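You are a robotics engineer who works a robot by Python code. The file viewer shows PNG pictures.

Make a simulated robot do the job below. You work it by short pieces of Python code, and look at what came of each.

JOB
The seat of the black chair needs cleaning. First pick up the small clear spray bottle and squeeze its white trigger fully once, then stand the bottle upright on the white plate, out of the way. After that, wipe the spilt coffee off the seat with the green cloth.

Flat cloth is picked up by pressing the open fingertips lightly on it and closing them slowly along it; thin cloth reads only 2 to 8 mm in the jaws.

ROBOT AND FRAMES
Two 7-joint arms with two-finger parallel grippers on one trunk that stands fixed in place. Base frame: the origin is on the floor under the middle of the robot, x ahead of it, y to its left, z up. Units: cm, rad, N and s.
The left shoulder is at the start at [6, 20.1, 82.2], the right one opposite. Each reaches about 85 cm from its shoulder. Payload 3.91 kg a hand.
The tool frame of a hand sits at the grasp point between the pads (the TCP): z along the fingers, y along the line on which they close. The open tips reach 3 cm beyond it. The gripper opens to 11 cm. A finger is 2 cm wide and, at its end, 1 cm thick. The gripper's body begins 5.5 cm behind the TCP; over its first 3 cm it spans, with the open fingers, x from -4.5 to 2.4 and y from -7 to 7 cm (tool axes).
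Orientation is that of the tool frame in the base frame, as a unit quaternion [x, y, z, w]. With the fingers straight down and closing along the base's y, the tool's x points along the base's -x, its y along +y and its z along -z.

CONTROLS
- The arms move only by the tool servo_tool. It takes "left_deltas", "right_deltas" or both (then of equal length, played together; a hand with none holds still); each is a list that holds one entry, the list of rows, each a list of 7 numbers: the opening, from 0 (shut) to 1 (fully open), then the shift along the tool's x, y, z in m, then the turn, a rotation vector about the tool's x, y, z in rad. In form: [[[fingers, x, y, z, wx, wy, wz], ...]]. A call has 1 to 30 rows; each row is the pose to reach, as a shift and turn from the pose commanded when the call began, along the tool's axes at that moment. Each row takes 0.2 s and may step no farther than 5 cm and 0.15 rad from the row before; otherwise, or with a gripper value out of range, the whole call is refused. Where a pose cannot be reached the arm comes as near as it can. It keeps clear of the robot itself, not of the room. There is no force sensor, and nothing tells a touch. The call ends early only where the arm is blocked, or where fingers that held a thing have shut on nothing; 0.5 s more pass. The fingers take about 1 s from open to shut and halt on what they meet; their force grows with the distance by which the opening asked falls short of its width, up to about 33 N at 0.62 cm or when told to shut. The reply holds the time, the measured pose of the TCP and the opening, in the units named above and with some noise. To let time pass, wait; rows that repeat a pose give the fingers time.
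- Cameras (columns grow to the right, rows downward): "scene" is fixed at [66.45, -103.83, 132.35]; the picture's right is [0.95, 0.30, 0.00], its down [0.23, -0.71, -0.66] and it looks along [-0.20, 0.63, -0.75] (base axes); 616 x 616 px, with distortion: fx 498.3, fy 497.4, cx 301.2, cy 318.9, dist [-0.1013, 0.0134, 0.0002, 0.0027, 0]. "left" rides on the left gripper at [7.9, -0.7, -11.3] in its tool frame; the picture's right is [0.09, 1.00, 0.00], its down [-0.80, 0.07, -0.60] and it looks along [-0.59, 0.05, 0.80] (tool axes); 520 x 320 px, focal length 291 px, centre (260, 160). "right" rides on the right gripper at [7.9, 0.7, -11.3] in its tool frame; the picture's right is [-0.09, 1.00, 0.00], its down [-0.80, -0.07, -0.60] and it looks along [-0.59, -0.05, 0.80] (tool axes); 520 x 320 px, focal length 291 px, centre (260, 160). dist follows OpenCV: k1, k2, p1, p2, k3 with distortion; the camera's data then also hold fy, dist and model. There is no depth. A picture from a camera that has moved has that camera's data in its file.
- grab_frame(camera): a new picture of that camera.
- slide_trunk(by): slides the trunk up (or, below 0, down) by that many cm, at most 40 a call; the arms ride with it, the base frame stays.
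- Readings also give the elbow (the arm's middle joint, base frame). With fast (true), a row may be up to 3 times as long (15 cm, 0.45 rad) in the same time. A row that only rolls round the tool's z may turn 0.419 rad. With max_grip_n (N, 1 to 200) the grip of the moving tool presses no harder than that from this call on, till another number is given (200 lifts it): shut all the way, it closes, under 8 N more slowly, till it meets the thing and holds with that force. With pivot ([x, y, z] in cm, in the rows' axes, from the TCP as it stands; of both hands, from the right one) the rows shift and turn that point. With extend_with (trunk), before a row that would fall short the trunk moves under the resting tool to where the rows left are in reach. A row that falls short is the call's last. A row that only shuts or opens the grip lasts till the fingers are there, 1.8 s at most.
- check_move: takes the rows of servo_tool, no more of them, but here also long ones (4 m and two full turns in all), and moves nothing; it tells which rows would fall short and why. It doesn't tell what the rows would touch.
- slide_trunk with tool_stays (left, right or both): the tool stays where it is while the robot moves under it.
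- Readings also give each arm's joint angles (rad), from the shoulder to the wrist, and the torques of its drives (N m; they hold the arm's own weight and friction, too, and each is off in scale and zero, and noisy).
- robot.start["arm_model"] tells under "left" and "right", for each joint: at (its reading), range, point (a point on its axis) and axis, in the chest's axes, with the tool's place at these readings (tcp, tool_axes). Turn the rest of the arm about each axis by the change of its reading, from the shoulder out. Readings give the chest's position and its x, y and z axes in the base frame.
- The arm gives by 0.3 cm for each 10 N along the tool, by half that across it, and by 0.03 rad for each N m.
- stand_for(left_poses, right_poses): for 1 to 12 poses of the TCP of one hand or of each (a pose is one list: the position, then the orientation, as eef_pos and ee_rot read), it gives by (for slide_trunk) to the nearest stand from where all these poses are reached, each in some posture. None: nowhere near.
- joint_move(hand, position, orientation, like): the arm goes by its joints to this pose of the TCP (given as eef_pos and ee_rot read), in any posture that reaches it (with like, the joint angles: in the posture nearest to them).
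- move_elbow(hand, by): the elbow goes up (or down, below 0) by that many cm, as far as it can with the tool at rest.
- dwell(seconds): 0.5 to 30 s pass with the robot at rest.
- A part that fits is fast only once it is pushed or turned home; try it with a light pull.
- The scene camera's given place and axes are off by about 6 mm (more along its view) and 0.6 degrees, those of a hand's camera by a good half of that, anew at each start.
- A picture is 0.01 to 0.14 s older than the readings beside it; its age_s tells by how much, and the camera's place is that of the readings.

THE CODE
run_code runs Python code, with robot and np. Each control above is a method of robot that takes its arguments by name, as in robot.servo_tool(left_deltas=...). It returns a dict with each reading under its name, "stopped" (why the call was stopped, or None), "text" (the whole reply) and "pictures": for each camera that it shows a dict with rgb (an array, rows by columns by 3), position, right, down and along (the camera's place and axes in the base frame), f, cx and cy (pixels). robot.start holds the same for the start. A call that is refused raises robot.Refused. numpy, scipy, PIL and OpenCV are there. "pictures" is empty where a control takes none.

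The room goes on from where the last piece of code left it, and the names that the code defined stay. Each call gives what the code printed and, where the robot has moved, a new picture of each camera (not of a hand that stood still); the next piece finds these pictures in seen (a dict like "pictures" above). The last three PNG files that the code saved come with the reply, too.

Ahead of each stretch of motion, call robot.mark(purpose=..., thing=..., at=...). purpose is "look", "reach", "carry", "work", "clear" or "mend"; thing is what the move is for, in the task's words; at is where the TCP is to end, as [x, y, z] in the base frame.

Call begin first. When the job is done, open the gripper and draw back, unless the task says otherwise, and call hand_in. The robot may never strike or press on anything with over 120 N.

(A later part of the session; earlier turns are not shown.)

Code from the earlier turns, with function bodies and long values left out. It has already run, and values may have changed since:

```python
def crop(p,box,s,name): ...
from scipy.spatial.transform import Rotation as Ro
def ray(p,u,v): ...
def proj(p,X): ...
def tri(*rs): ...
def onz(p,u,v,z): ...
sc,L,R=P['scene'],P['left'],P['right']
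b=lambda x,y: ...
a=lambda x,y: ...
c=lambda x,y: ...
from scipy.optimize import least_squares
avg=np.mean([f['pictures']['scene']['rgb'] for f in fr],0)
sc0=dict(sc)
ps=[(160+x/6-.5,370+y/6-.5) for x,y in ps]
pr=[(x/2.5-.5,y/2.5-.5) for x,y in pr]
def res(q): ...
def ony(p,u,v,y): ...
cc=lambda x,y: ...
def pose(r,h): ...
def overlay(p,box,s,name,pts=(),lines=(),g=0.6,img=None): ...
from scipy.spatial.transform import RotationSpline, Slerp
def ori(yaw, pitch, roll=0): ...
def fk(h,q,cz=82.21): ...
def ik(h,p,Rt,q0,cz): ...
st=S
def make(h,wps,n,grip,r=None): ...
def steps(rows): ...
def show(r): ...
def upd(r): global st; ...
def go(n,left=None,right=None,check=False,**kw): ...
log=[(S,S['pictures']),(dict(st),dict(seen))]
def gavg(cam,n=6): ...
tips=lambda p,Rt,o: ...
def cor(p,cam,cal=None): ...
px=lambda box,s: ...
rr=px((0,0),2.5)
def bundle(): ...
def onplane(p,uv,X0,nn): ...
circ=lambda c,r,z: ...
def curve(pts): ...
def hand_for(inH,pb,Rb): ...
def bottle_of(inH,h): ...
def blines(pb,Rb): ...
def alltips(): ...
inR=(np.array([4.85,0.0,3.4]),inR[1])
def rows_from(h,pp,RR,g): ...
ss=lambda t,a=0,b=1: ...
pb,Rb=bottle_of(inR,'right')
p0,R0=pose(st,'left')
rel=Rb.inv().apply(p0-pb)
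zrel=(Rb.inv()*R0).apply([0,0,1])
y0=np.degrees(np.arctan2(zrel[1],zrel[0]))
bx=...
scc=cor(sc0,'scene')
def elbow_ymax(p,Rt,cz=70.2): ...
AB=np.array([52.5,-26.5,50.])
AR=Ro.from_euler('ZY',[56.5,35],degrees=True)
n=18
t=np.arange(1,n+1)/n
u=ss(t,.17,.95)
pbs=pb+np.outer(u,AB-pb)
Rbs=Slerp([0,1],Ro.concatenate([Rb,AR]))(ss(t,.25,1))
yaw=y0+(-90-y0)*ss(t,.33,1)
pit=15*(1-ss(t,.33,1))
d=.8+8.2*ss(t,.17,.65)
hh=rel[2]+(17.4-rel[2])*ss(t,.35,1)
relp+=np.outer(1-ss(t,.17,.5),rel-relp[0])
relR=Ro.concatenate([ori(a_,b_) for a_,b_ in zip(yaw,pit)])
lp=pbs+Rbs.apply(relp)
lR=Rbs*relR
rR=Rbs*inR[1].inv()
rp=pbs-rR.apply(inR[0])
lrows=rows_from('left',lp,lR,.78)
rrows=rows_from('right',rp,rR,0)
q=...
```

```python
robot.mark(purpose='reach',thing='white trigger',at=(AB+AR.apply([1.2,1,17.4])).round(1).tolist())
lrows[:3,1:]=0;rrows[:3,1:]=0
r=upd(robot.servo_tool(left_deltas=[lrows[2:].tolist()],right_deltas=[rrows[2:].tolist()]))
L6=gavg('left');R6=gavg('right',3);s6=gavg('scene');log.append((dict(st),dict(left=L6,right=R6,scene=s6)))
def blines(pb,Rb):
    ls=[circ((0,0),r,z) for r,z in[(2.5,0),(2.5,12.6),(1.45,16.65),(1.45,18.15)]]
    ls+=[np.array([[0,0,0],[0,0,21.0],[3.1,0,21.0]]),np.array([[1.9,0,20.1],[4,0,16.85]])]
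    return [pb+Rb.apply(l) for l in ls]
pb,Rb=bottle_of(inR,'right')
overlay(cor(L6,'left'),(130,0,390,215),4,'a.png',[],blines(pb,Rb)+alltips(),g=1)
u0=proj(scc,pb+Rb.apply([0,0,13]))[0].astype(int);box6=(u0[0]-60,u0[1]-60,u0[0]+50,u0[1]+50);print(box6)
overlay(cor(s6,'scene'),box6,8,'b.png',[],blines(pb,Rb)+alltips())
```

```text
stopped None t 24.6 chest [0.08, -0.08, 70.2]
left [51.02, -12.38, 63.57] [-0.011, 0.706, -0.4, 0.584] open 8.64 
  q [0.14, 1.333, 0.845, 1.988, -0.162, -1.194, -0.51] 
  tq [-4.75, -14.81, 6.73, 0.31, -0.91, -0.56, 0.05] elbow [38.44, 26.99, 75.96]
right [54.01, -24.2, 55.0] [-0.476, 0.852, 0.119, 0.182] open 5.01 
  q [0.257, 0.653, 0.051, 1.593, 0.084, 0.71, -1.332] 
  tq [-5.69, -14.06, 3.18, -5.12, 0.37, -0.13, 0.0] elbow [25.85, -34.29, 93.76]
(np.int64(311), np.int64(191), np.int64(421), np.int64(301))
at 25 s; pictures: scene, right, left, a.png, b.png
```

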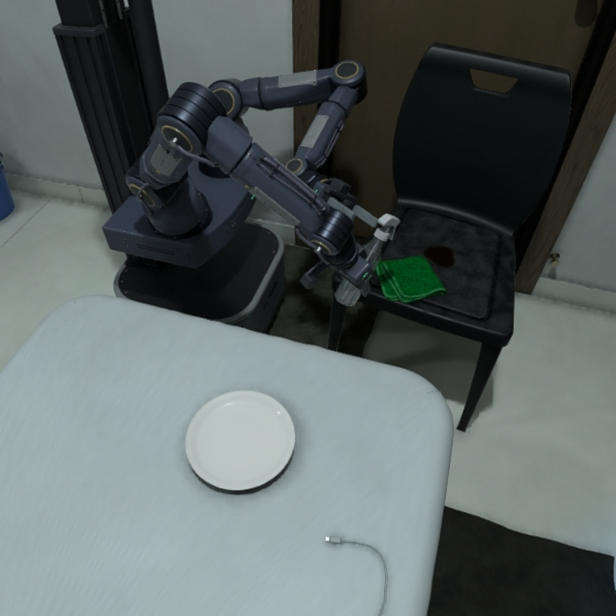

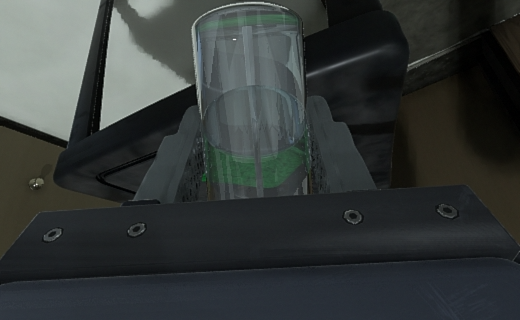

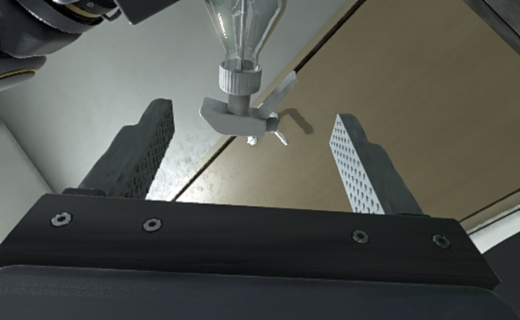

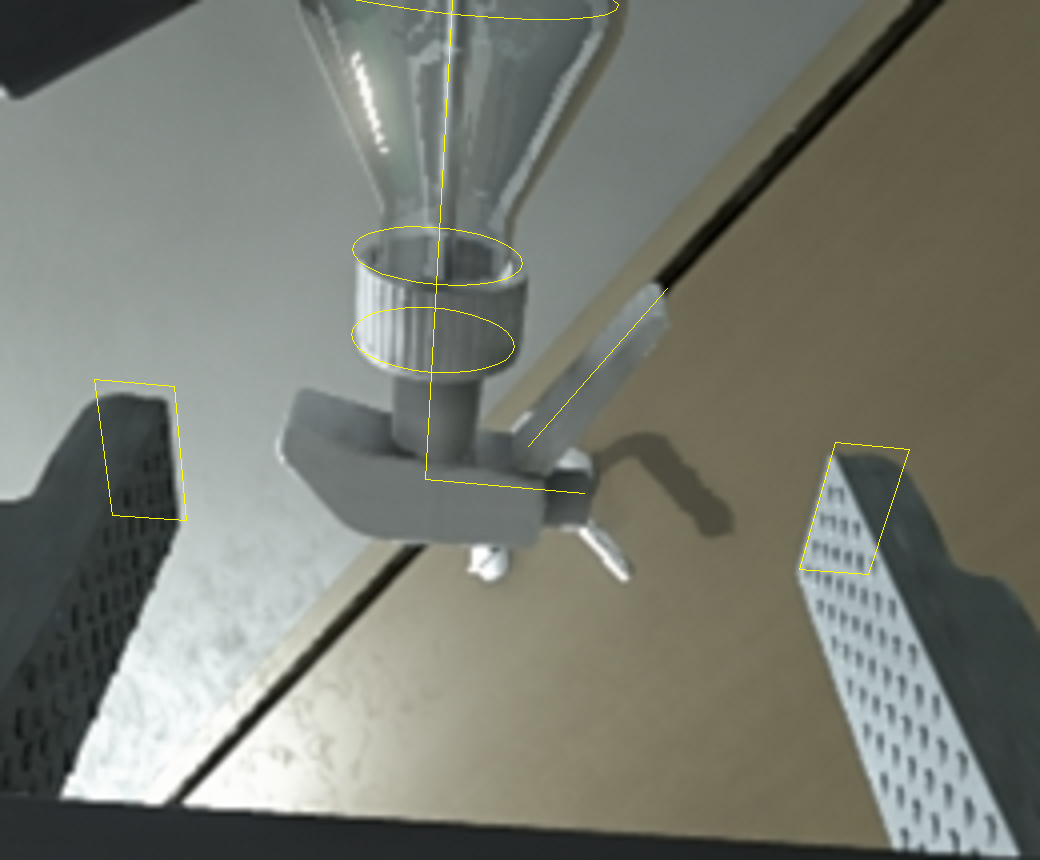

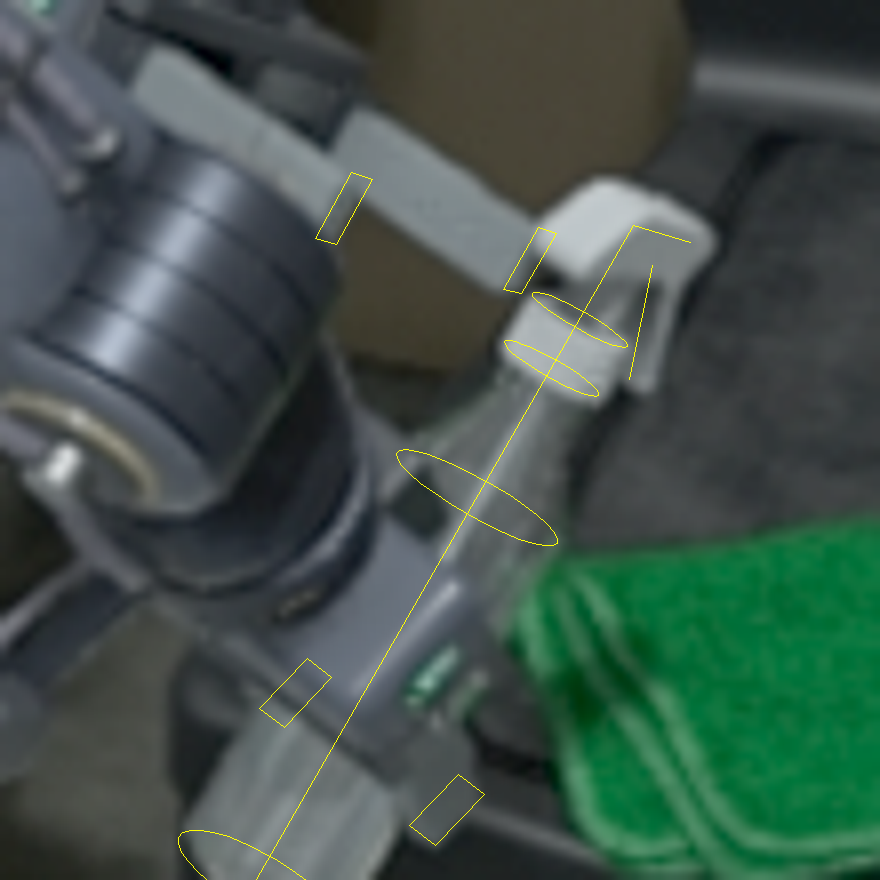

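```python
Lc=cor(L6,'left');f=px((130,0),4);nn=Rb.apply([0,1,0]);p0,R0=pose(st,'left')
for nme,uv,yy in [('rear far',(299,390),-.9),('rear near',(282,436),.9),('rear tip near',(278,452),.9),('cap back top',(355,340),0),('cap back bot',(357,255),0),('cap front top',(524,352),0),('cap front bot',(528,268),0),('trig tip far',(655,283),-.6),('trig tip near',(668,320),.6),('trig root front',(550,470),.6),('trig root back',(515,435),-.6),('nozzle',(591,495),0),('head front low',(545,477),.9),('neck back',(393,400),0)]:
    W=onplane(Lc,f(*uv),pb+(yy-.15)*nn,nn);print(nme,Rb.inv().apply(W-pb).round(2),R0.inv().apply(W-p0).round(2))
crop(L6,(185,45,320,150),7,'a.png')
```

```text
rear far [-2.57 -1.05 19.88] [-2.21 -3.86 10.04]
rear near [-2.6   0.75 19.96] [-2.3  -3.89  8.24]
rear tip near [-2.68  0.75 20.29] [-2.63 -3.98  8.24]
cap back top [-1.41 -0.15 18.38] [-0.72 -2.69  9.13]
cap back bot [-1.39 -0.15 16.84] [ 0.81 -2.67  9.13]
cap front top [ 1.64 -0.15 18.31] [-0.67  0.36  9.13]
cap front bot [ 1.56 -0.15 16.78] [0.87 0.28 9.12]
trig tip far [ 3.88 -0.75 17.02] [0.6  2.61 9.72]
trig tip near [ 4.03  0.45 17.23] [0.39 2.75 8.52]
trig root front [ 2.34  0.45 20.33] [-2.69  1.04  8.53]
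trig root back [ 1.66 -0.75 20.27] [-2.63  0.37  9.73]
nozzle [ 3.25 -0.15 21.11] [-3.48  1.94  9.13]
head front low [ 2.24  0.75 20.32] [-2.68  0.94  8.23]
neck back [-0.69 -0.15 19.48] [-1.83 -1.98  9.13]
at 25 s; pictures: a.png
```

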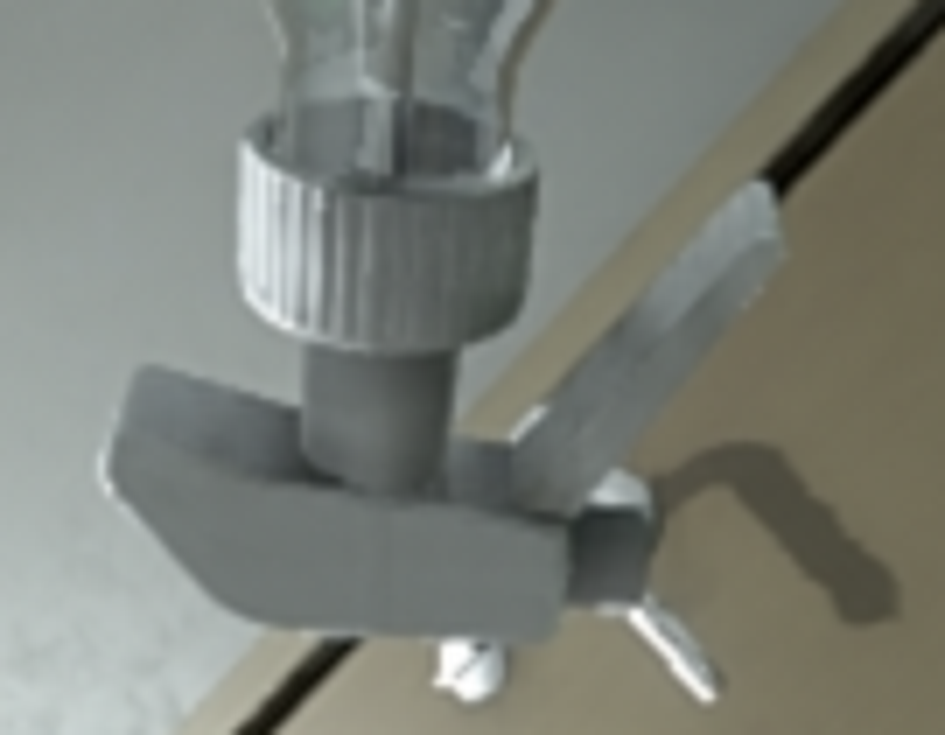

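```python
T1=p0+R0.apply([0.05,0.03,8.5])
r=go(8,left=([(T1,R0)],[.78,.7,.65,.57]))
L7=gavg('left',3);s7=gavg('scene',3)
pb,Rb=bottle_of(inR,'right')
overlay(cor(L7,'left'),(150,60,370,220),4,'a.png',[],blines(pb,Rb)+alltips(),g=1)
overlay(cor(s7,'scene'),box6,8,'b.png',[],[])
p1,R1=pose(st,'left');print(R1.inv().apply(pb+Rb.apply([[-1.4,-.15,17.6],[4,-.15,17.1]])-p1))
```

```text
left steps (np.float64(1.49), np.float64(0.0))
stopped None t 27.0 chest [0.09, -0.09, 70.2]
left [58.07, -17.07, 63.48] [-0.011, 0.706, -0.398, 0.586] open 6.24 
  q [0.028, 1.396, 0.834, 1.66, -0.147, -0.993, -0.485] 
  tq [-5.7, -16.94, 7.02, -0.19, -0.76, -0.7, 0.01] elbow [39.4, 22.99, 75.32]
right [54.01, -24.2, 55.01] [-0.476, 0.852, 0.12, 0.183] open 5.01 
  q [0.257, 0.653, 0.052, 1.593, 0.084, 0.71, -1.333] 
  tq [-5.58, -14.08, 2.97, -5.06, 0.34, -0.1, 0.0] elbow [26.04, -34.11, 94.02]
[[-0.05615399 -2.76880613  0.66527995]
 [ 0.41884963  2.63344983  0.66380748]]
at 27 s; pictures: scene, left, a.png, b.png
```

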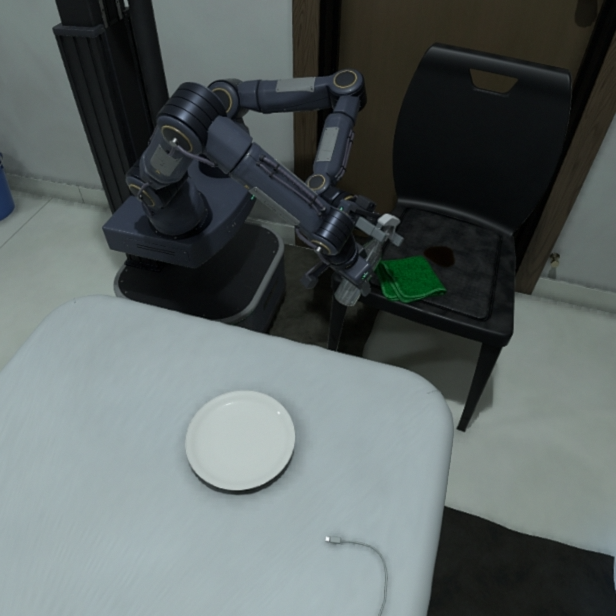

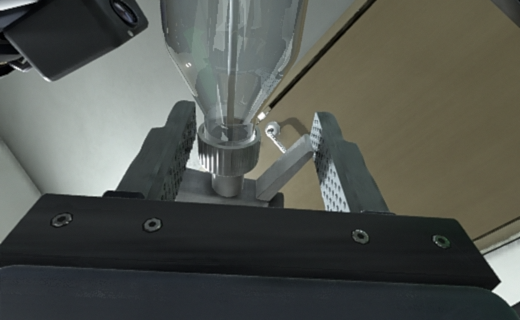

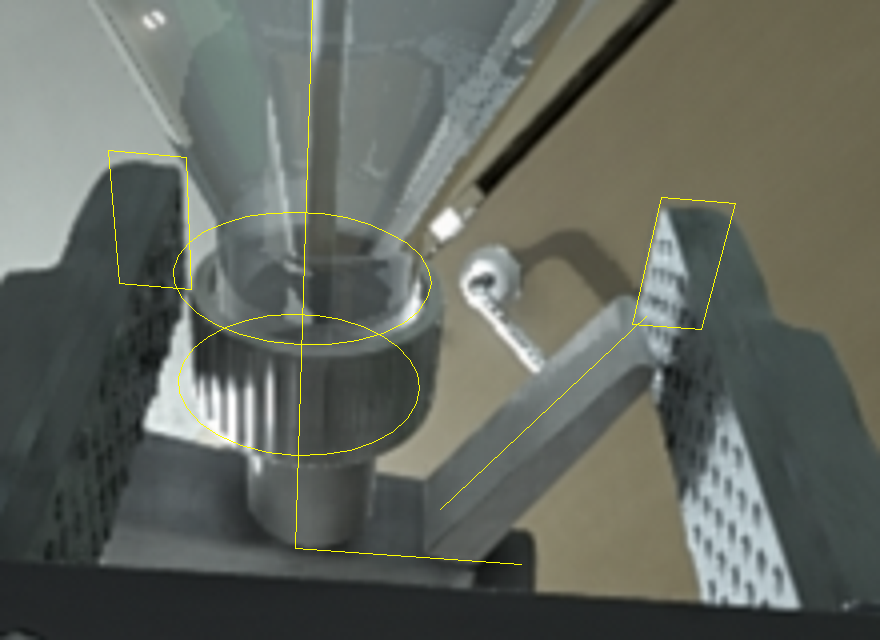

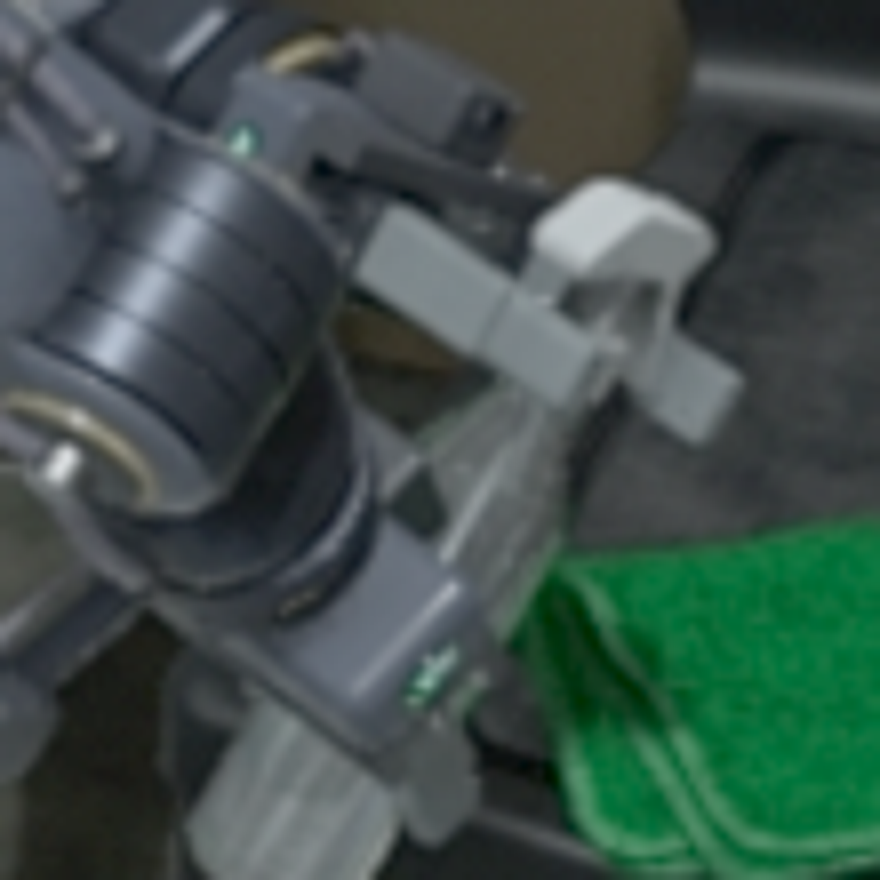

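```python
robot.mark(purpose='work',thing='white trigger',at=(p1+R1.apply([0,-.65,0])).round(1).tolist())
ws=[5.5,5.1,4.7,4.3,3.9,3.4,0];ys=[0.03,0,-.1,-.28,-.48,-.65,-.65]
r=upd(robot.servo_tool(left_deltas=[[[w/11,.0005,y/100,0,0,0,0] for w,y in zip(ws,ys)]],max_grip_n=33))
L8=gavg('left',3)
crop(L8,(150,60,370,220),4,'a.png')
```

```text
stopped None t 29.1 chest [0.09, -0.09, 70.2]
left [57.8, -17.45, 63.67] [-0.009, 0.706, -0.397, 0.586] open 3.7 
  q [0.014, 1.389, 0.836, 1.662, -0.131, -1.0, -0.492] 
  tq [-7.06, -17.11, 7.42, -0.18, -0.89, -0.48, 0.06] elbow [39.14, 22.56, 75.81]
right [53.89, -24.3, 55.14] [-0.477, 0.851, 0.12, 0.182] open 5.01 
  q [0.257, 0.651, 0.052, 1.592, 0.084, 0.716, -1.335] 
  tq [-5.91, -13.81, 3.51, -5.22, 0.5, -0.21, 0.04] elbow [26.1, -34.25, 93.55]
at 29 s; pictures: scene, left, a.png
```

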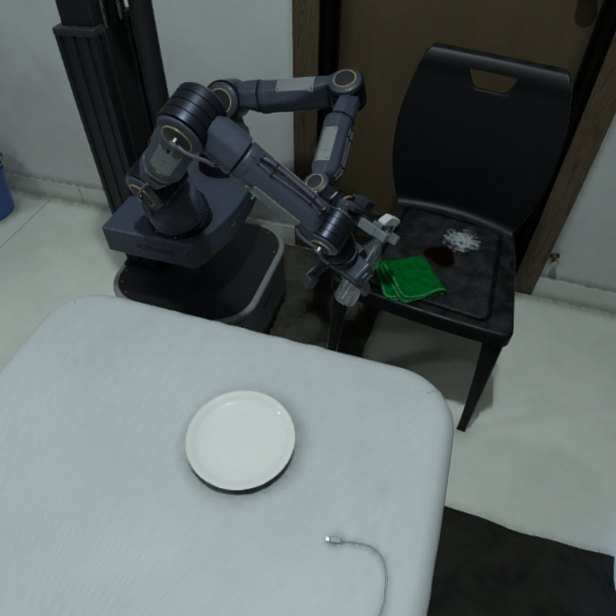

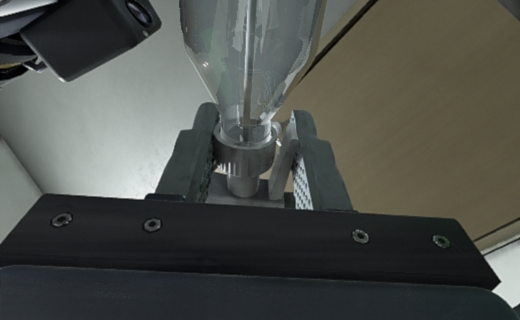

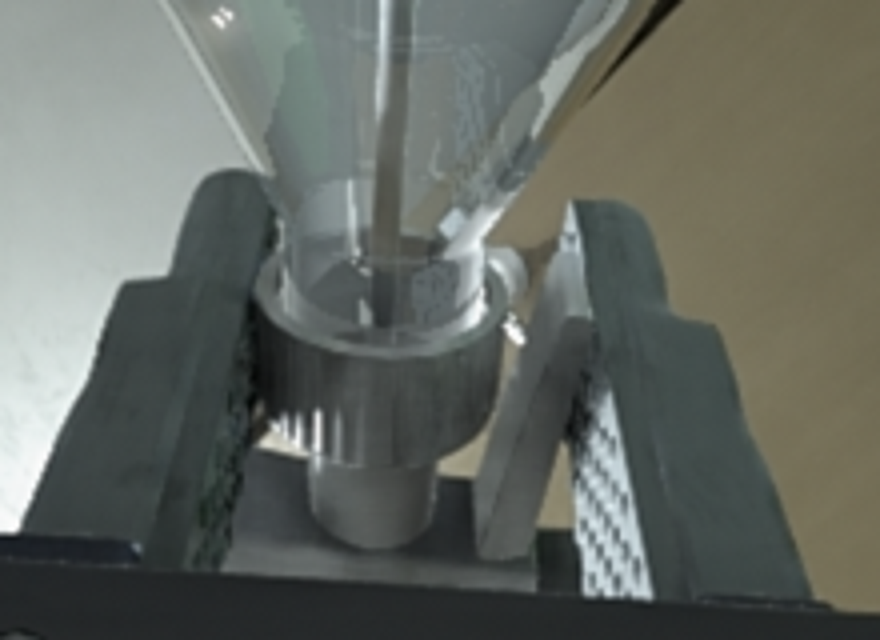

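```python
robot.mark(purpose='clear',thing='white trigger',at=p1.round(1).tolist())
ws=[4.1,4.7,5.5,7.5];ys=[0,.15,.45,.65]
r=upd(robot.servo_tool(left_deltas=[[[w/11,0,y/100,0,0,0,0] for w,y in zip(ws,ys)]]))
L9=gavg('left',3);R9=gavg('right',3);s9=gavg('scene')
pb,Rb=bottle_of(inR,'right')
overlay(cor(L9,'left'),(150,60,370,220),4,'a.png',[],blines(pb,Rb)+alltips(),g=1)
crop((255*(np.hstack([R6['rgb'][:210,170:340],R9['rgb'][:210,170:340]])/255)**.6).astype(np.uint8),(0,0,340,210),3.5,'b.png')
Rc0=cor(R,'right');scc=cor(sc0,'scene')
def res(q):
    return [np.linalg.norm((lambda o,d:o+d*(q[2]-o[2])/d[2])(*ray(p,*u))[:2]-q[:2])-q[3] for p,us in((scc,ps),(Rc0,pr)) for u in us]
print(least_squares(res,[50,-65,55,10]).x)
overlay(scc,(160,370,320,510),6,'c.png',g=1,img=np.clip((avg-140)*3.5,0,255))
```

```text
stopped None t 30.2 chest [0.09, -0.09, 70.2]
left [57.99, -17.12, 63.43] [-0.008, 0.707, -0.399, 0.584] open 7.49 
  q [0.026, 1.391, 0.833, 1.662, -0.145, -0.986, -0.483] 
  tq [-5.33, -16.86, 6.89, -0.27, -0.83, -0.64, 0.03] elbow [39.2, 22.86, 75.78]
right [54.13, -24.17, 55.06] [-0.477, 0.852, 0.12, 0.18] open 5.01 
  q [0.253, 0.653, 0.049, 1.592, 0.08, 0.714, -1.328] 
  tq [-5.61, -14.26, 3.25, -4.88, 0.29, -0.1, 0.02] elbow [25.83, -34.48, 93.62]
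[ 43.25273408 -65.87316958  50.90891593   9.95334826]
at 30 s; pictures: scene, left, a.png, b.png, c.png
```

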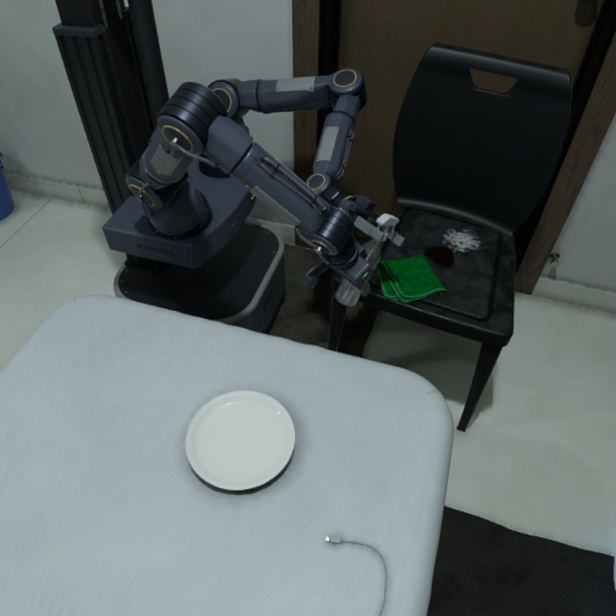

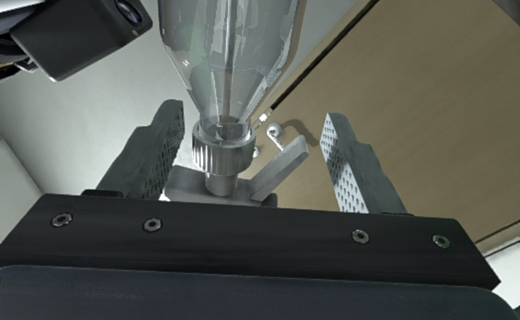

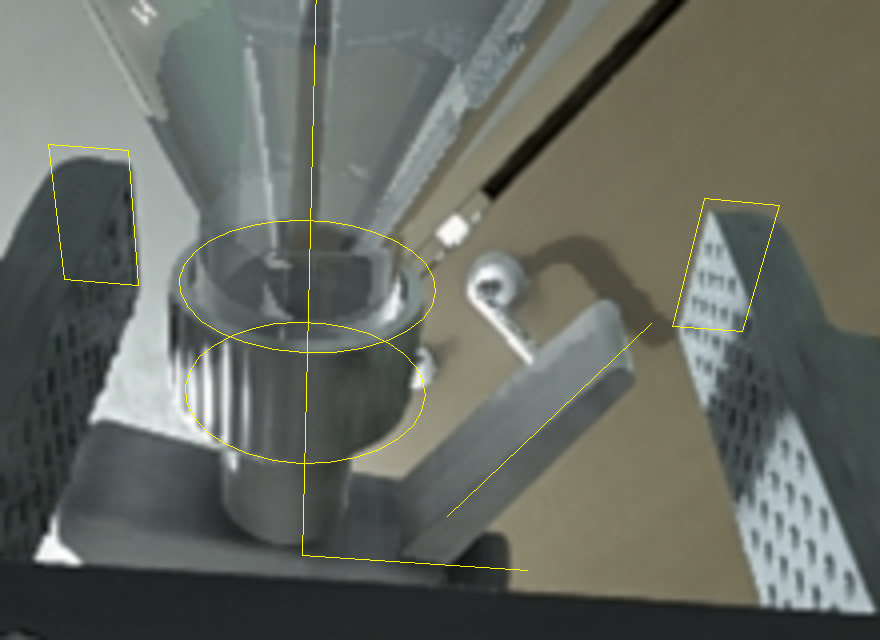

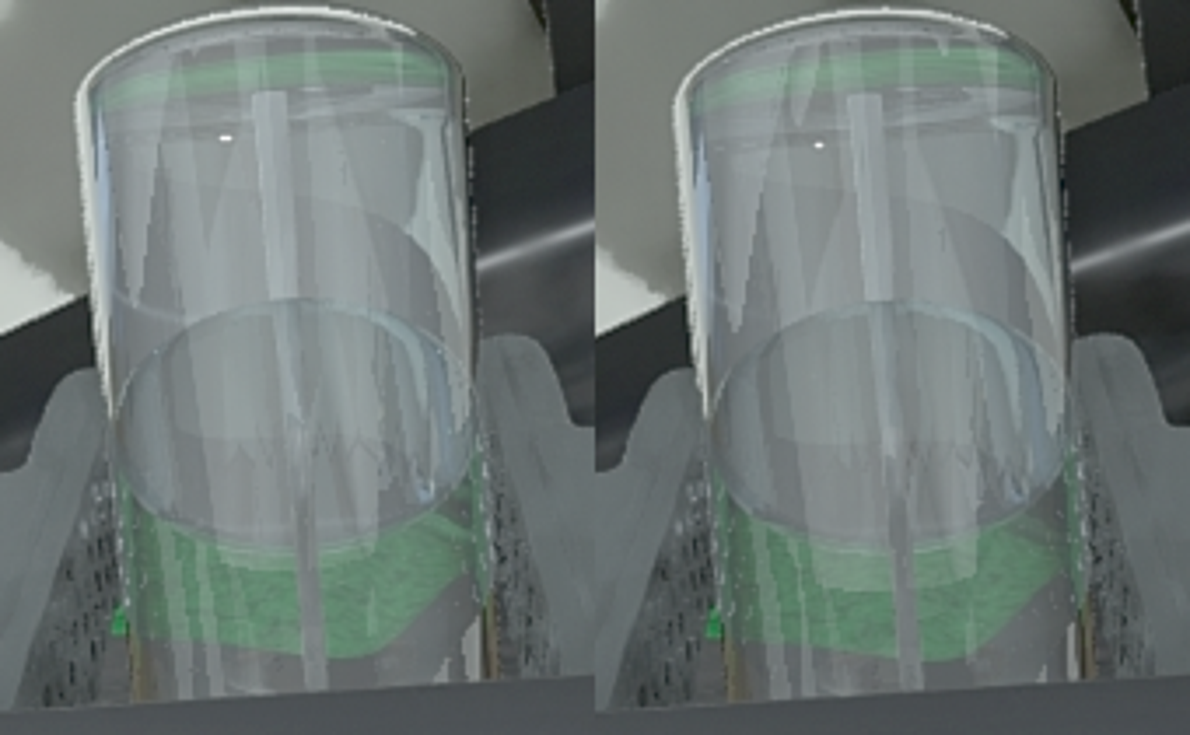

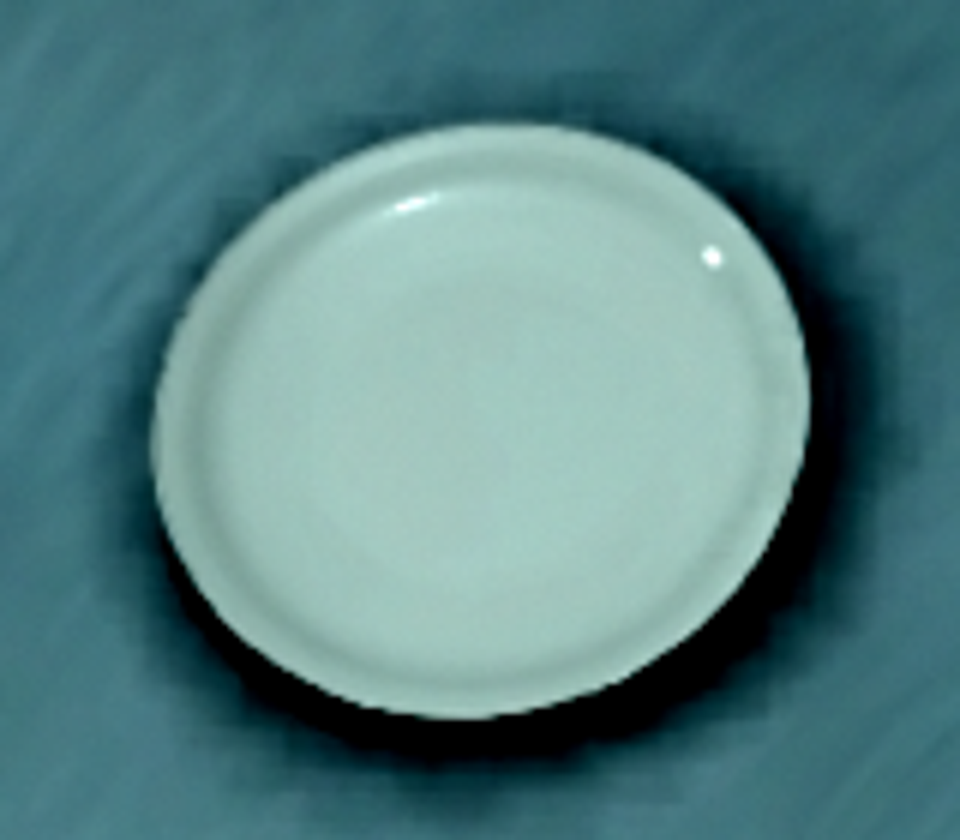

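```python
E3=curve([(340,541),(360,544),(376,551),(385,566),(386,590),(382,612)])
print(min((tri(ray(scc,*e),ray(Rc0,8,213)) for e in E3),key=lambda z:z[1][0]))
# 1 deg backward slip about the grip
dR=Ro.from_euler('y',-1,degrees=True);Rn=inR[1]*dR
inR=(inR[0]+inR[1].apply([0,0,5.5])-Rn.apply([0,0,5.5]),Rn)
PL=np.array([43.25,-65.9,49.0]);PR=Ro.from_euler('z',-22,degrees=True)
pr0,Rr0=pose(st,'right');zl=pose(st,'left')[1].apply([0,0,1])
w1=(pr0+5.5*zl,Rr0)
w2=hand_for(inR,np.array([56,-46,58.]),Ro.from_euler('ZY',[20,15],degrees=True))
w3=hand_for(inR,PL+[.5,1.5,7.5],PR);w4=hand_for(inR,PL+[0,0,4],PR)
rw=[w1,w2,w3,w4]
rows,pp,RRs=make('right',rw,22,0)
print((pp+RRs.apply(inR[0])).round(1))
go(22,right=(rw,0),check=True)
```

```text
(array([ 74.1 , -82.17,  45.09]), [0.0, 0.0])
[[ 53.6 -27.1  49.9]
 [ 55.2 -27.9  49.9]
 [ 56.8 -29.   49.9]
 [ 57.1 -30.5  50. ]
 [ 57.  -32.2  50.4]
 [ 56.9 -34.2  51.4]
 [ 56.8 -36.4  52.9]
 [ 56.6 -38.7  54.6]
 [ 56.4 -41.2  56.3]
 [ 56.2 -43.8  57.6]
 [ 55.9 -46.4  58. ]
 [ 55.  -49.1  57.9]
 [ 53.3 -51.8  57.8]
 [ 51.3 -54.6  57.7]
 [ 49.1 -57.1  57.5]
 [ 47.2 -59.4  57.3]
 [ 45.7 -61.3  57.1]
 [ 44.6 -62.9  56.8]
 [ 43.9 -64.1  56.6]
 [ 43.5 -65.   55.8]
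 [ 43.4 -65.5  54.1]
 [ 43.3 -65.9  53. ]]
right steps (np.float64(3.6), np.float64(0.144))
every row is in reach
at 30 s; pictures: scene
```

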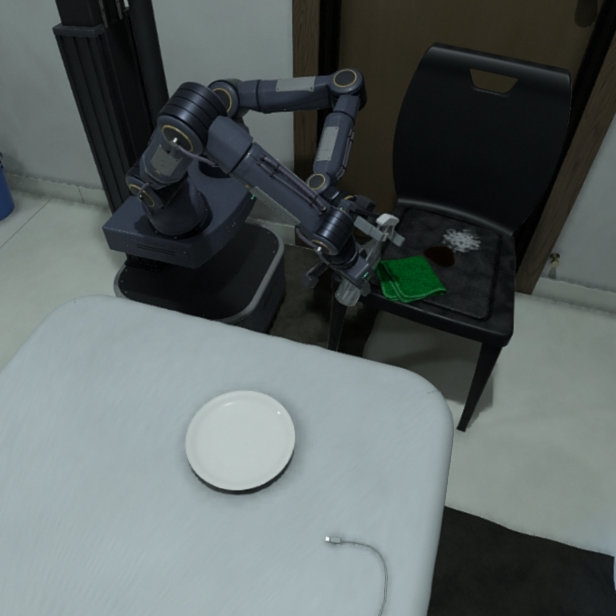

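```python
w1=(pr0+5.5*zl+[0,-.3,.4],Rr0);w2=hand_for(inR,np.array([56,-46,58.5]),Ro.from_euler('ZY',[20,15],degrees=True));rw=[w1,w2,w3,w4]
rows,pp,RRs=make('right',rw,24,0)
plh,Rlh=pose(st,'left');ds=[]
for i in range(12):
    W=pp[i]+RRs[i].apply(inR[0]+inR[1].apply([[0,0,17.5],[-2,0,20.3],[3.5,0,17.2]]));q=Rlh.inv().apply(W-plh)
    ds.append(min((np.linalg.norm(np.maximum(0,np.maximum(np.array(lo)-q,q-hi)),axis=1)-[1.5,.9,.7]).min() for lo,hi in[((-1,3.75,-5.5),(1,5.3,3)),((-1,-5.3,-5.5),(1,-3.75,3))]))
print(np.round(ds,1));assert min(ds)>.4
robot.mark(purpose='carry',thing='small clear spray bottle',at=hand_for(inR,PL,PR)[0].round(1).tolist())
r=go(24,right=(rw,0))
R10=gavg('right');s10=gavg('scene')
pb,Rb=bottle_of(inR,'right');print(pb,Rb.as_euler('ZYX',degrees=True))
rim=circ((43.25,-65.87),9.95,50.9)
overlay(cor(R10,'right'),(0,0,520,215),2.3,'a.png',[],blines(pb,Rb)[:1]+[rim[:8],rim[20:]],g=1)
overlay(cor(s10,'scene'),(140,330,320,510),5,'b.png',[],blines(pb,Rb)+[rim],g=1)
```

```text
[ 0.9  0.9  1.8  2.4  2.9  4.1  6.1  8.9 12.2 15.9 19.5 22.6]
right steps (np.float64(3.29), np.float64(0.134))
stopped None t 35.6 chest [0.23, -0.14, 70.17]
left [58.11, -17.16, 63.49] [-0.008, 0.707, -0.399, 0.584] open 7.49 
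  q [0.028, 1.389, 0.833, 1.662, -0.147, -0.983, -0.482] 
  tq [-5.77, -16.33, 7.02, -0.47, -0.79, -0.7, 0.01] elbow [39.12, 23.27, 75.41]
right [42.46, -65.71, 58.97] [0.145, 0.857, -0.083, 0.488] open 5.01 
  q [1.466, 0.543, 0.529, 1.642, 1.607, 0.34, -2.429] 
  tq [-2.98, -14.62, 4.15, -5.23, 0.35, 0.86, -0.06] elbow [7.97, -46.45, 91.18]
[ 42.97227992 -65.89830435  53.06377955] [-22.0276428   -0.33247336  -0.18336163]
at 36 s; pictures: scene, right, a.png, b.png
```

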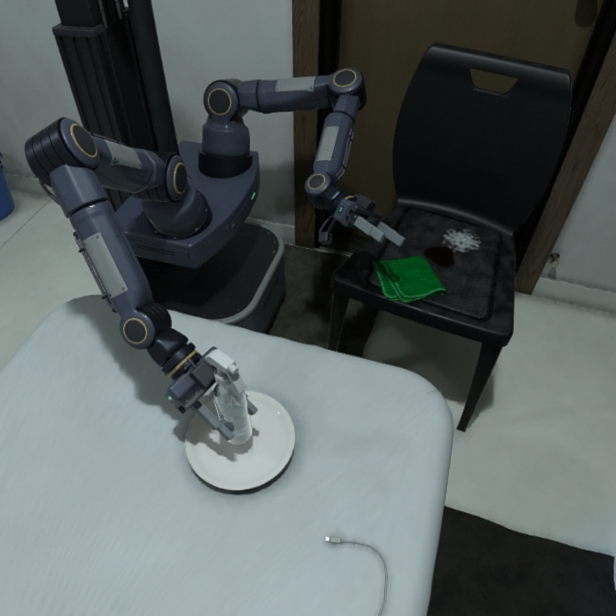

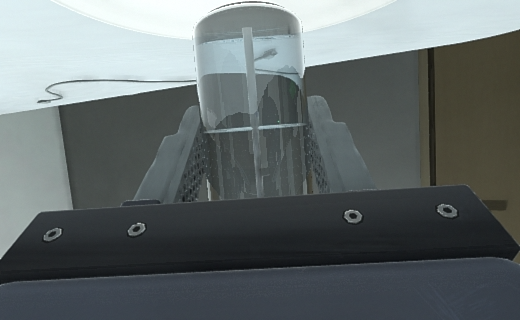

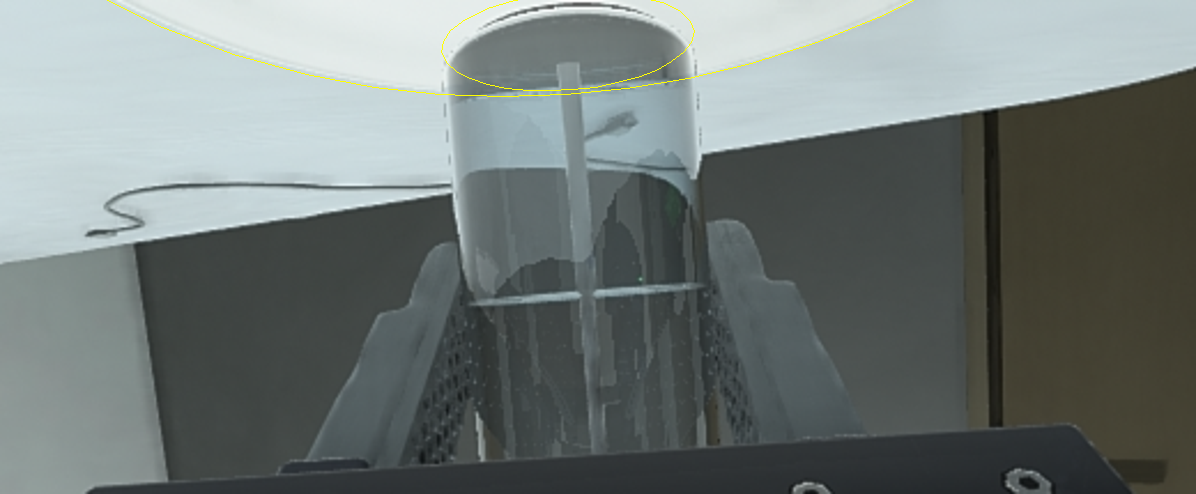

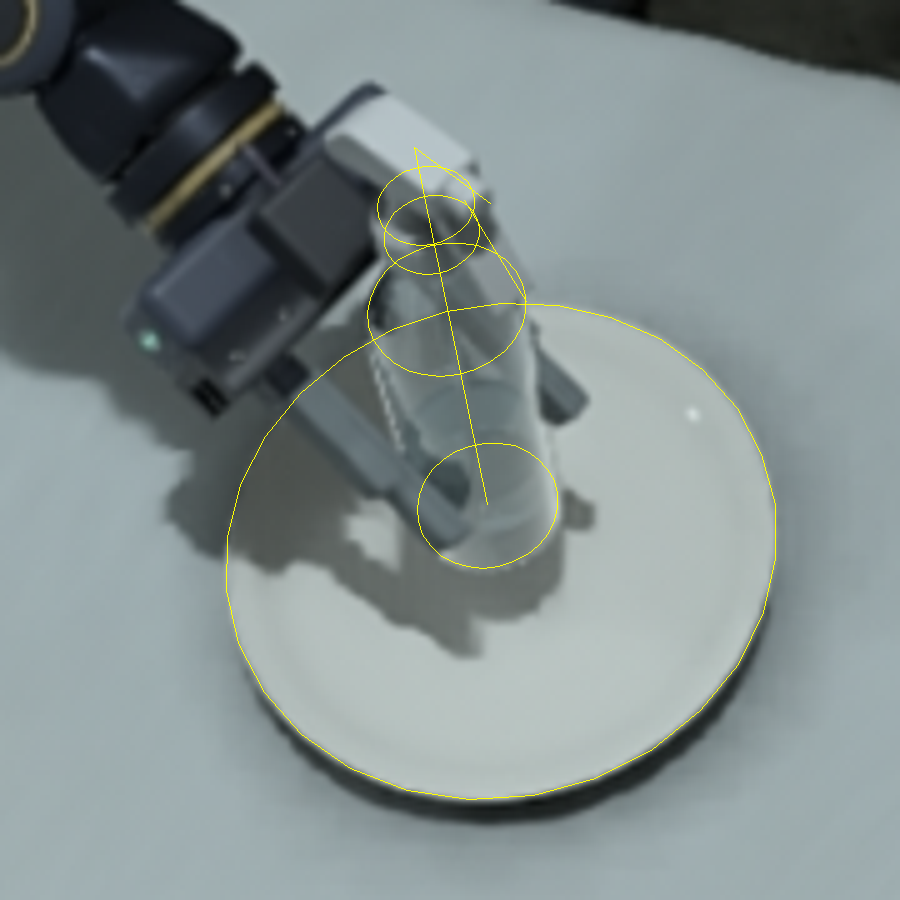

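```python
Rc=cor(R10,'right')
print('plug',tri(ray(scc,333,539.5),ray(Rc,620/2.3-.5,124/2.3-.5)))
E3=curve([(345,541),(360,544),(376,551),(385,566),(386,590),(382,612)])
for uv in[(440,187),(350,186),(650,166)]:
    print(min((tri(ray(scc,*e),ray(Rc,uv[0]/2.3-.5,uv[1]/2.3-.5)) for e in E3),key=lambda z:z[1][0]))
crop(s10,(180,390,305,505),8,'a.png')
crop(R10,(160,0,340,100),6,'b.png')
g=s10['rgb'].mean(2)
print(np.round(g[438:460,238]),np.round(g[484:500,236]))
```

```text
plug (array([ 64.86, -75.01,  47.99]), [2.54, 2.54])
(array([ 72.82, -87.55,  49.48]), [1.62, 1.62])
(array([ 70.57, -89.8 ,  49.99]), [4.61, 4.61])
(array([ 71.72, -75.28,  49.14]), [2.31, 2.31])
[116. 119. 123. 126. 127. 127. 119. 106. 105. 105. 106. 109. 111. 111.
 114. 126. 158. 181. 184. 186. 186. 187.] [185. 186. 188. 189. 192. 181.  86.  30.  34.  36.  58. 113. 137. 141.
 144. 149.]
at 36 s; pictures: a.png, b.png
```

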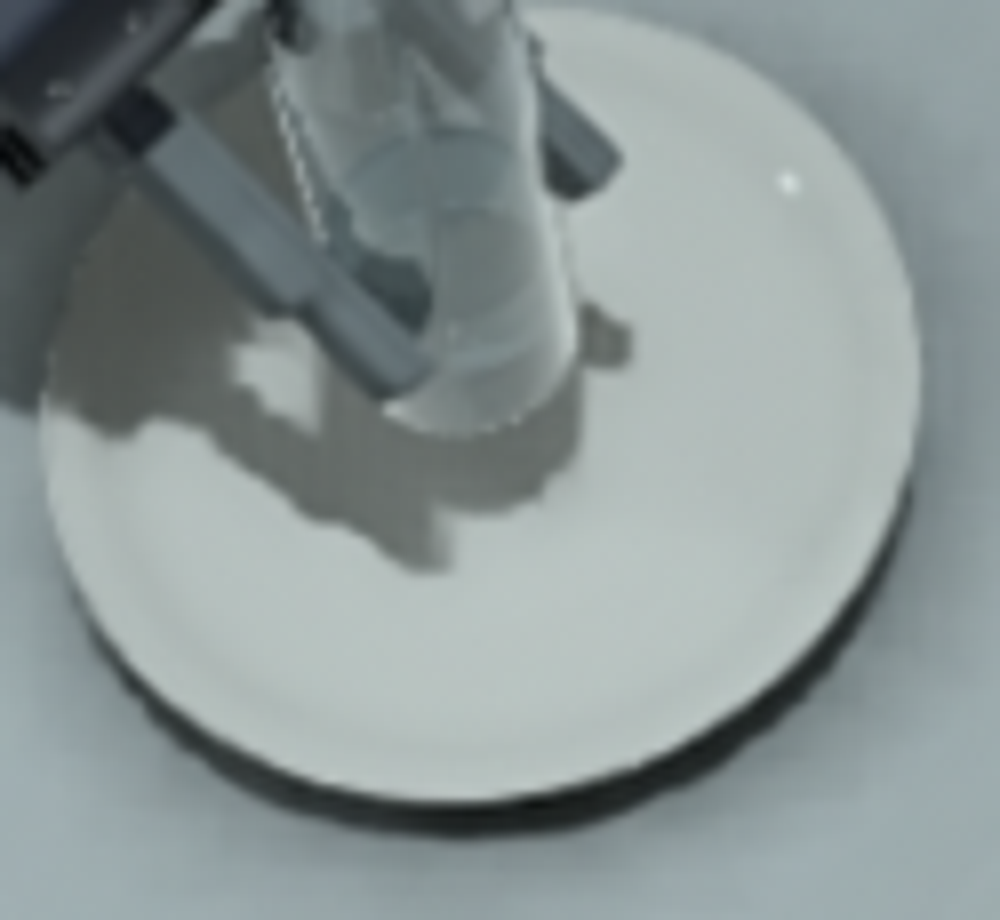

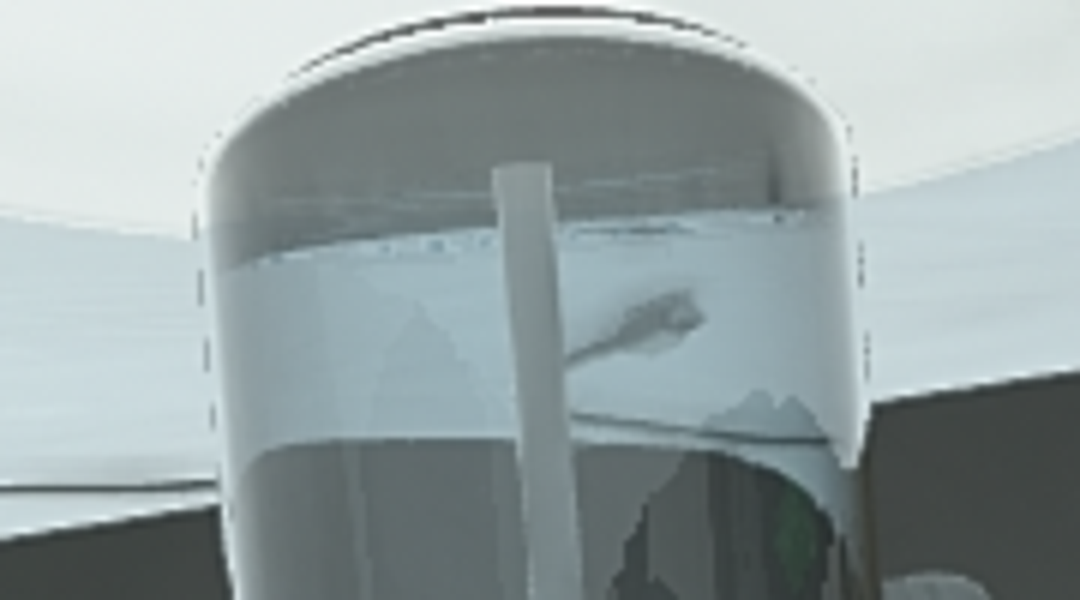

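```python
f=px((180,390),8);sh=[f(*u) for u in[(85,635),(170,735),(280,805),(380,832),(480,840),(580,828),(700,775),(800,695),(870,600),(908,520)]]
shr=[rr(*u) for u in[(20,15),(55,52),(90,105),(115,155),(124,200),(122,245),(108,278)]]
def res(q):
    return [np.linalg.norm((lambda o,d:o+d*(q[2]-o[2])/d[2])(*ray(p,*u))[:2]-q[:2])-q[3] for p,us in((scc,sh),(Rc0,shr)) for u in us]
r_=least_squares(res,[43,-65,49,10]);print(r_.x,r_.fun.round(2))
p,Rt=pose(st,'right')
for z in(48.8,49.2,49.6,50):
    out=[]
    for Xw,uv in[(p+Rt.apply([0,-3,3]),(438,560)),(p+Rt.apply([0,3,3]),(622,350))]:
        d=onz(scc,*f(*uv),z)-Xw;out.append((d[:2]/-d[2]).round(2))
    d=onz(scc,*f(480,514),z)-onz(scc,*f(460,436),53.3);out.append((d[:2]/-d[2]).round(2))
    print(z,out)
```

```text
[ 43.09205113 -65.83890443  49.00261865  10.12744525] [ 0.01 -0.05  0.   -0.02  0.04  0.12  0.02 -0.06 -0.11 -0.04 -0.01  0.04
 -0.06  0.02 -0.04  0.02  0.12]
48.8 [array([-0.06, -0.01]), array([-0.04,  0.05]), array([-0.03,  0.07])]
49.2 [array([-0.05, -0.03]), array([-0.03,  0.03]), array([-0.  ,  0.04])]
49.6 [array([-0.03, -0.05]), array([-0.02,  0.01]), array([ 0.02, -0.  ])]
50 [array([-0.02, -0.08]), array([-0.01, -0.02]), array([ 0.06, -0.05])]
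at 36 s; pictures: none, as the robot has not moved
```

```python
w=hand_for(inR,np.array([43.1,-65.9,49.35]),PR)
r=go(8,right=([w],0))
pb,Rb=bottle_of(inR,'right');print(pb,Rb.as_euler('ZYX',degrees=True))
s11=gavg('scene',3);R11=gavg('right',3)
crop(s11,(180,390,305,505),8,'a.png')
crop(R11,(100,0,400,150),3.5,'b.png')
```

```text
right steps (np.float64(0.65), np.float64(0.001))
stopped None t 37.5 chest [0.21, -0.12, 70.19]
left [58.1, -17.15, 63.5] [-0.008, 0.707, -0.399, 0.584] open 7.49 
  q [0.028, 1.389, 0.833, 1.662, -0.147, -0.983, -0.482] 
  tq [-5.76, -16.17, 6.84, -0.57, -0.84, -0.69, 0.01] elbow [39.12, 23.27, 75.41]
right [42.62, -65.81, 55.52] [0.146, 0.857, -0.08, 0.488] open 5.01 
  q [1.454, 0.63, 0.515, 1.627, 1.737, 0.347, -2.604] 
  tq [-1.96, -12.45, 2.36, -2.67, -0.05, 0.01, 0.05] elbow [8.12, -48.1, 88.98]
[ 43.13860278 -65.96155761  49.61327411] [-21.95989715  -0.25626509   0.16375714]
at 38 s; pictures: scene, right, a.png, b.png
```

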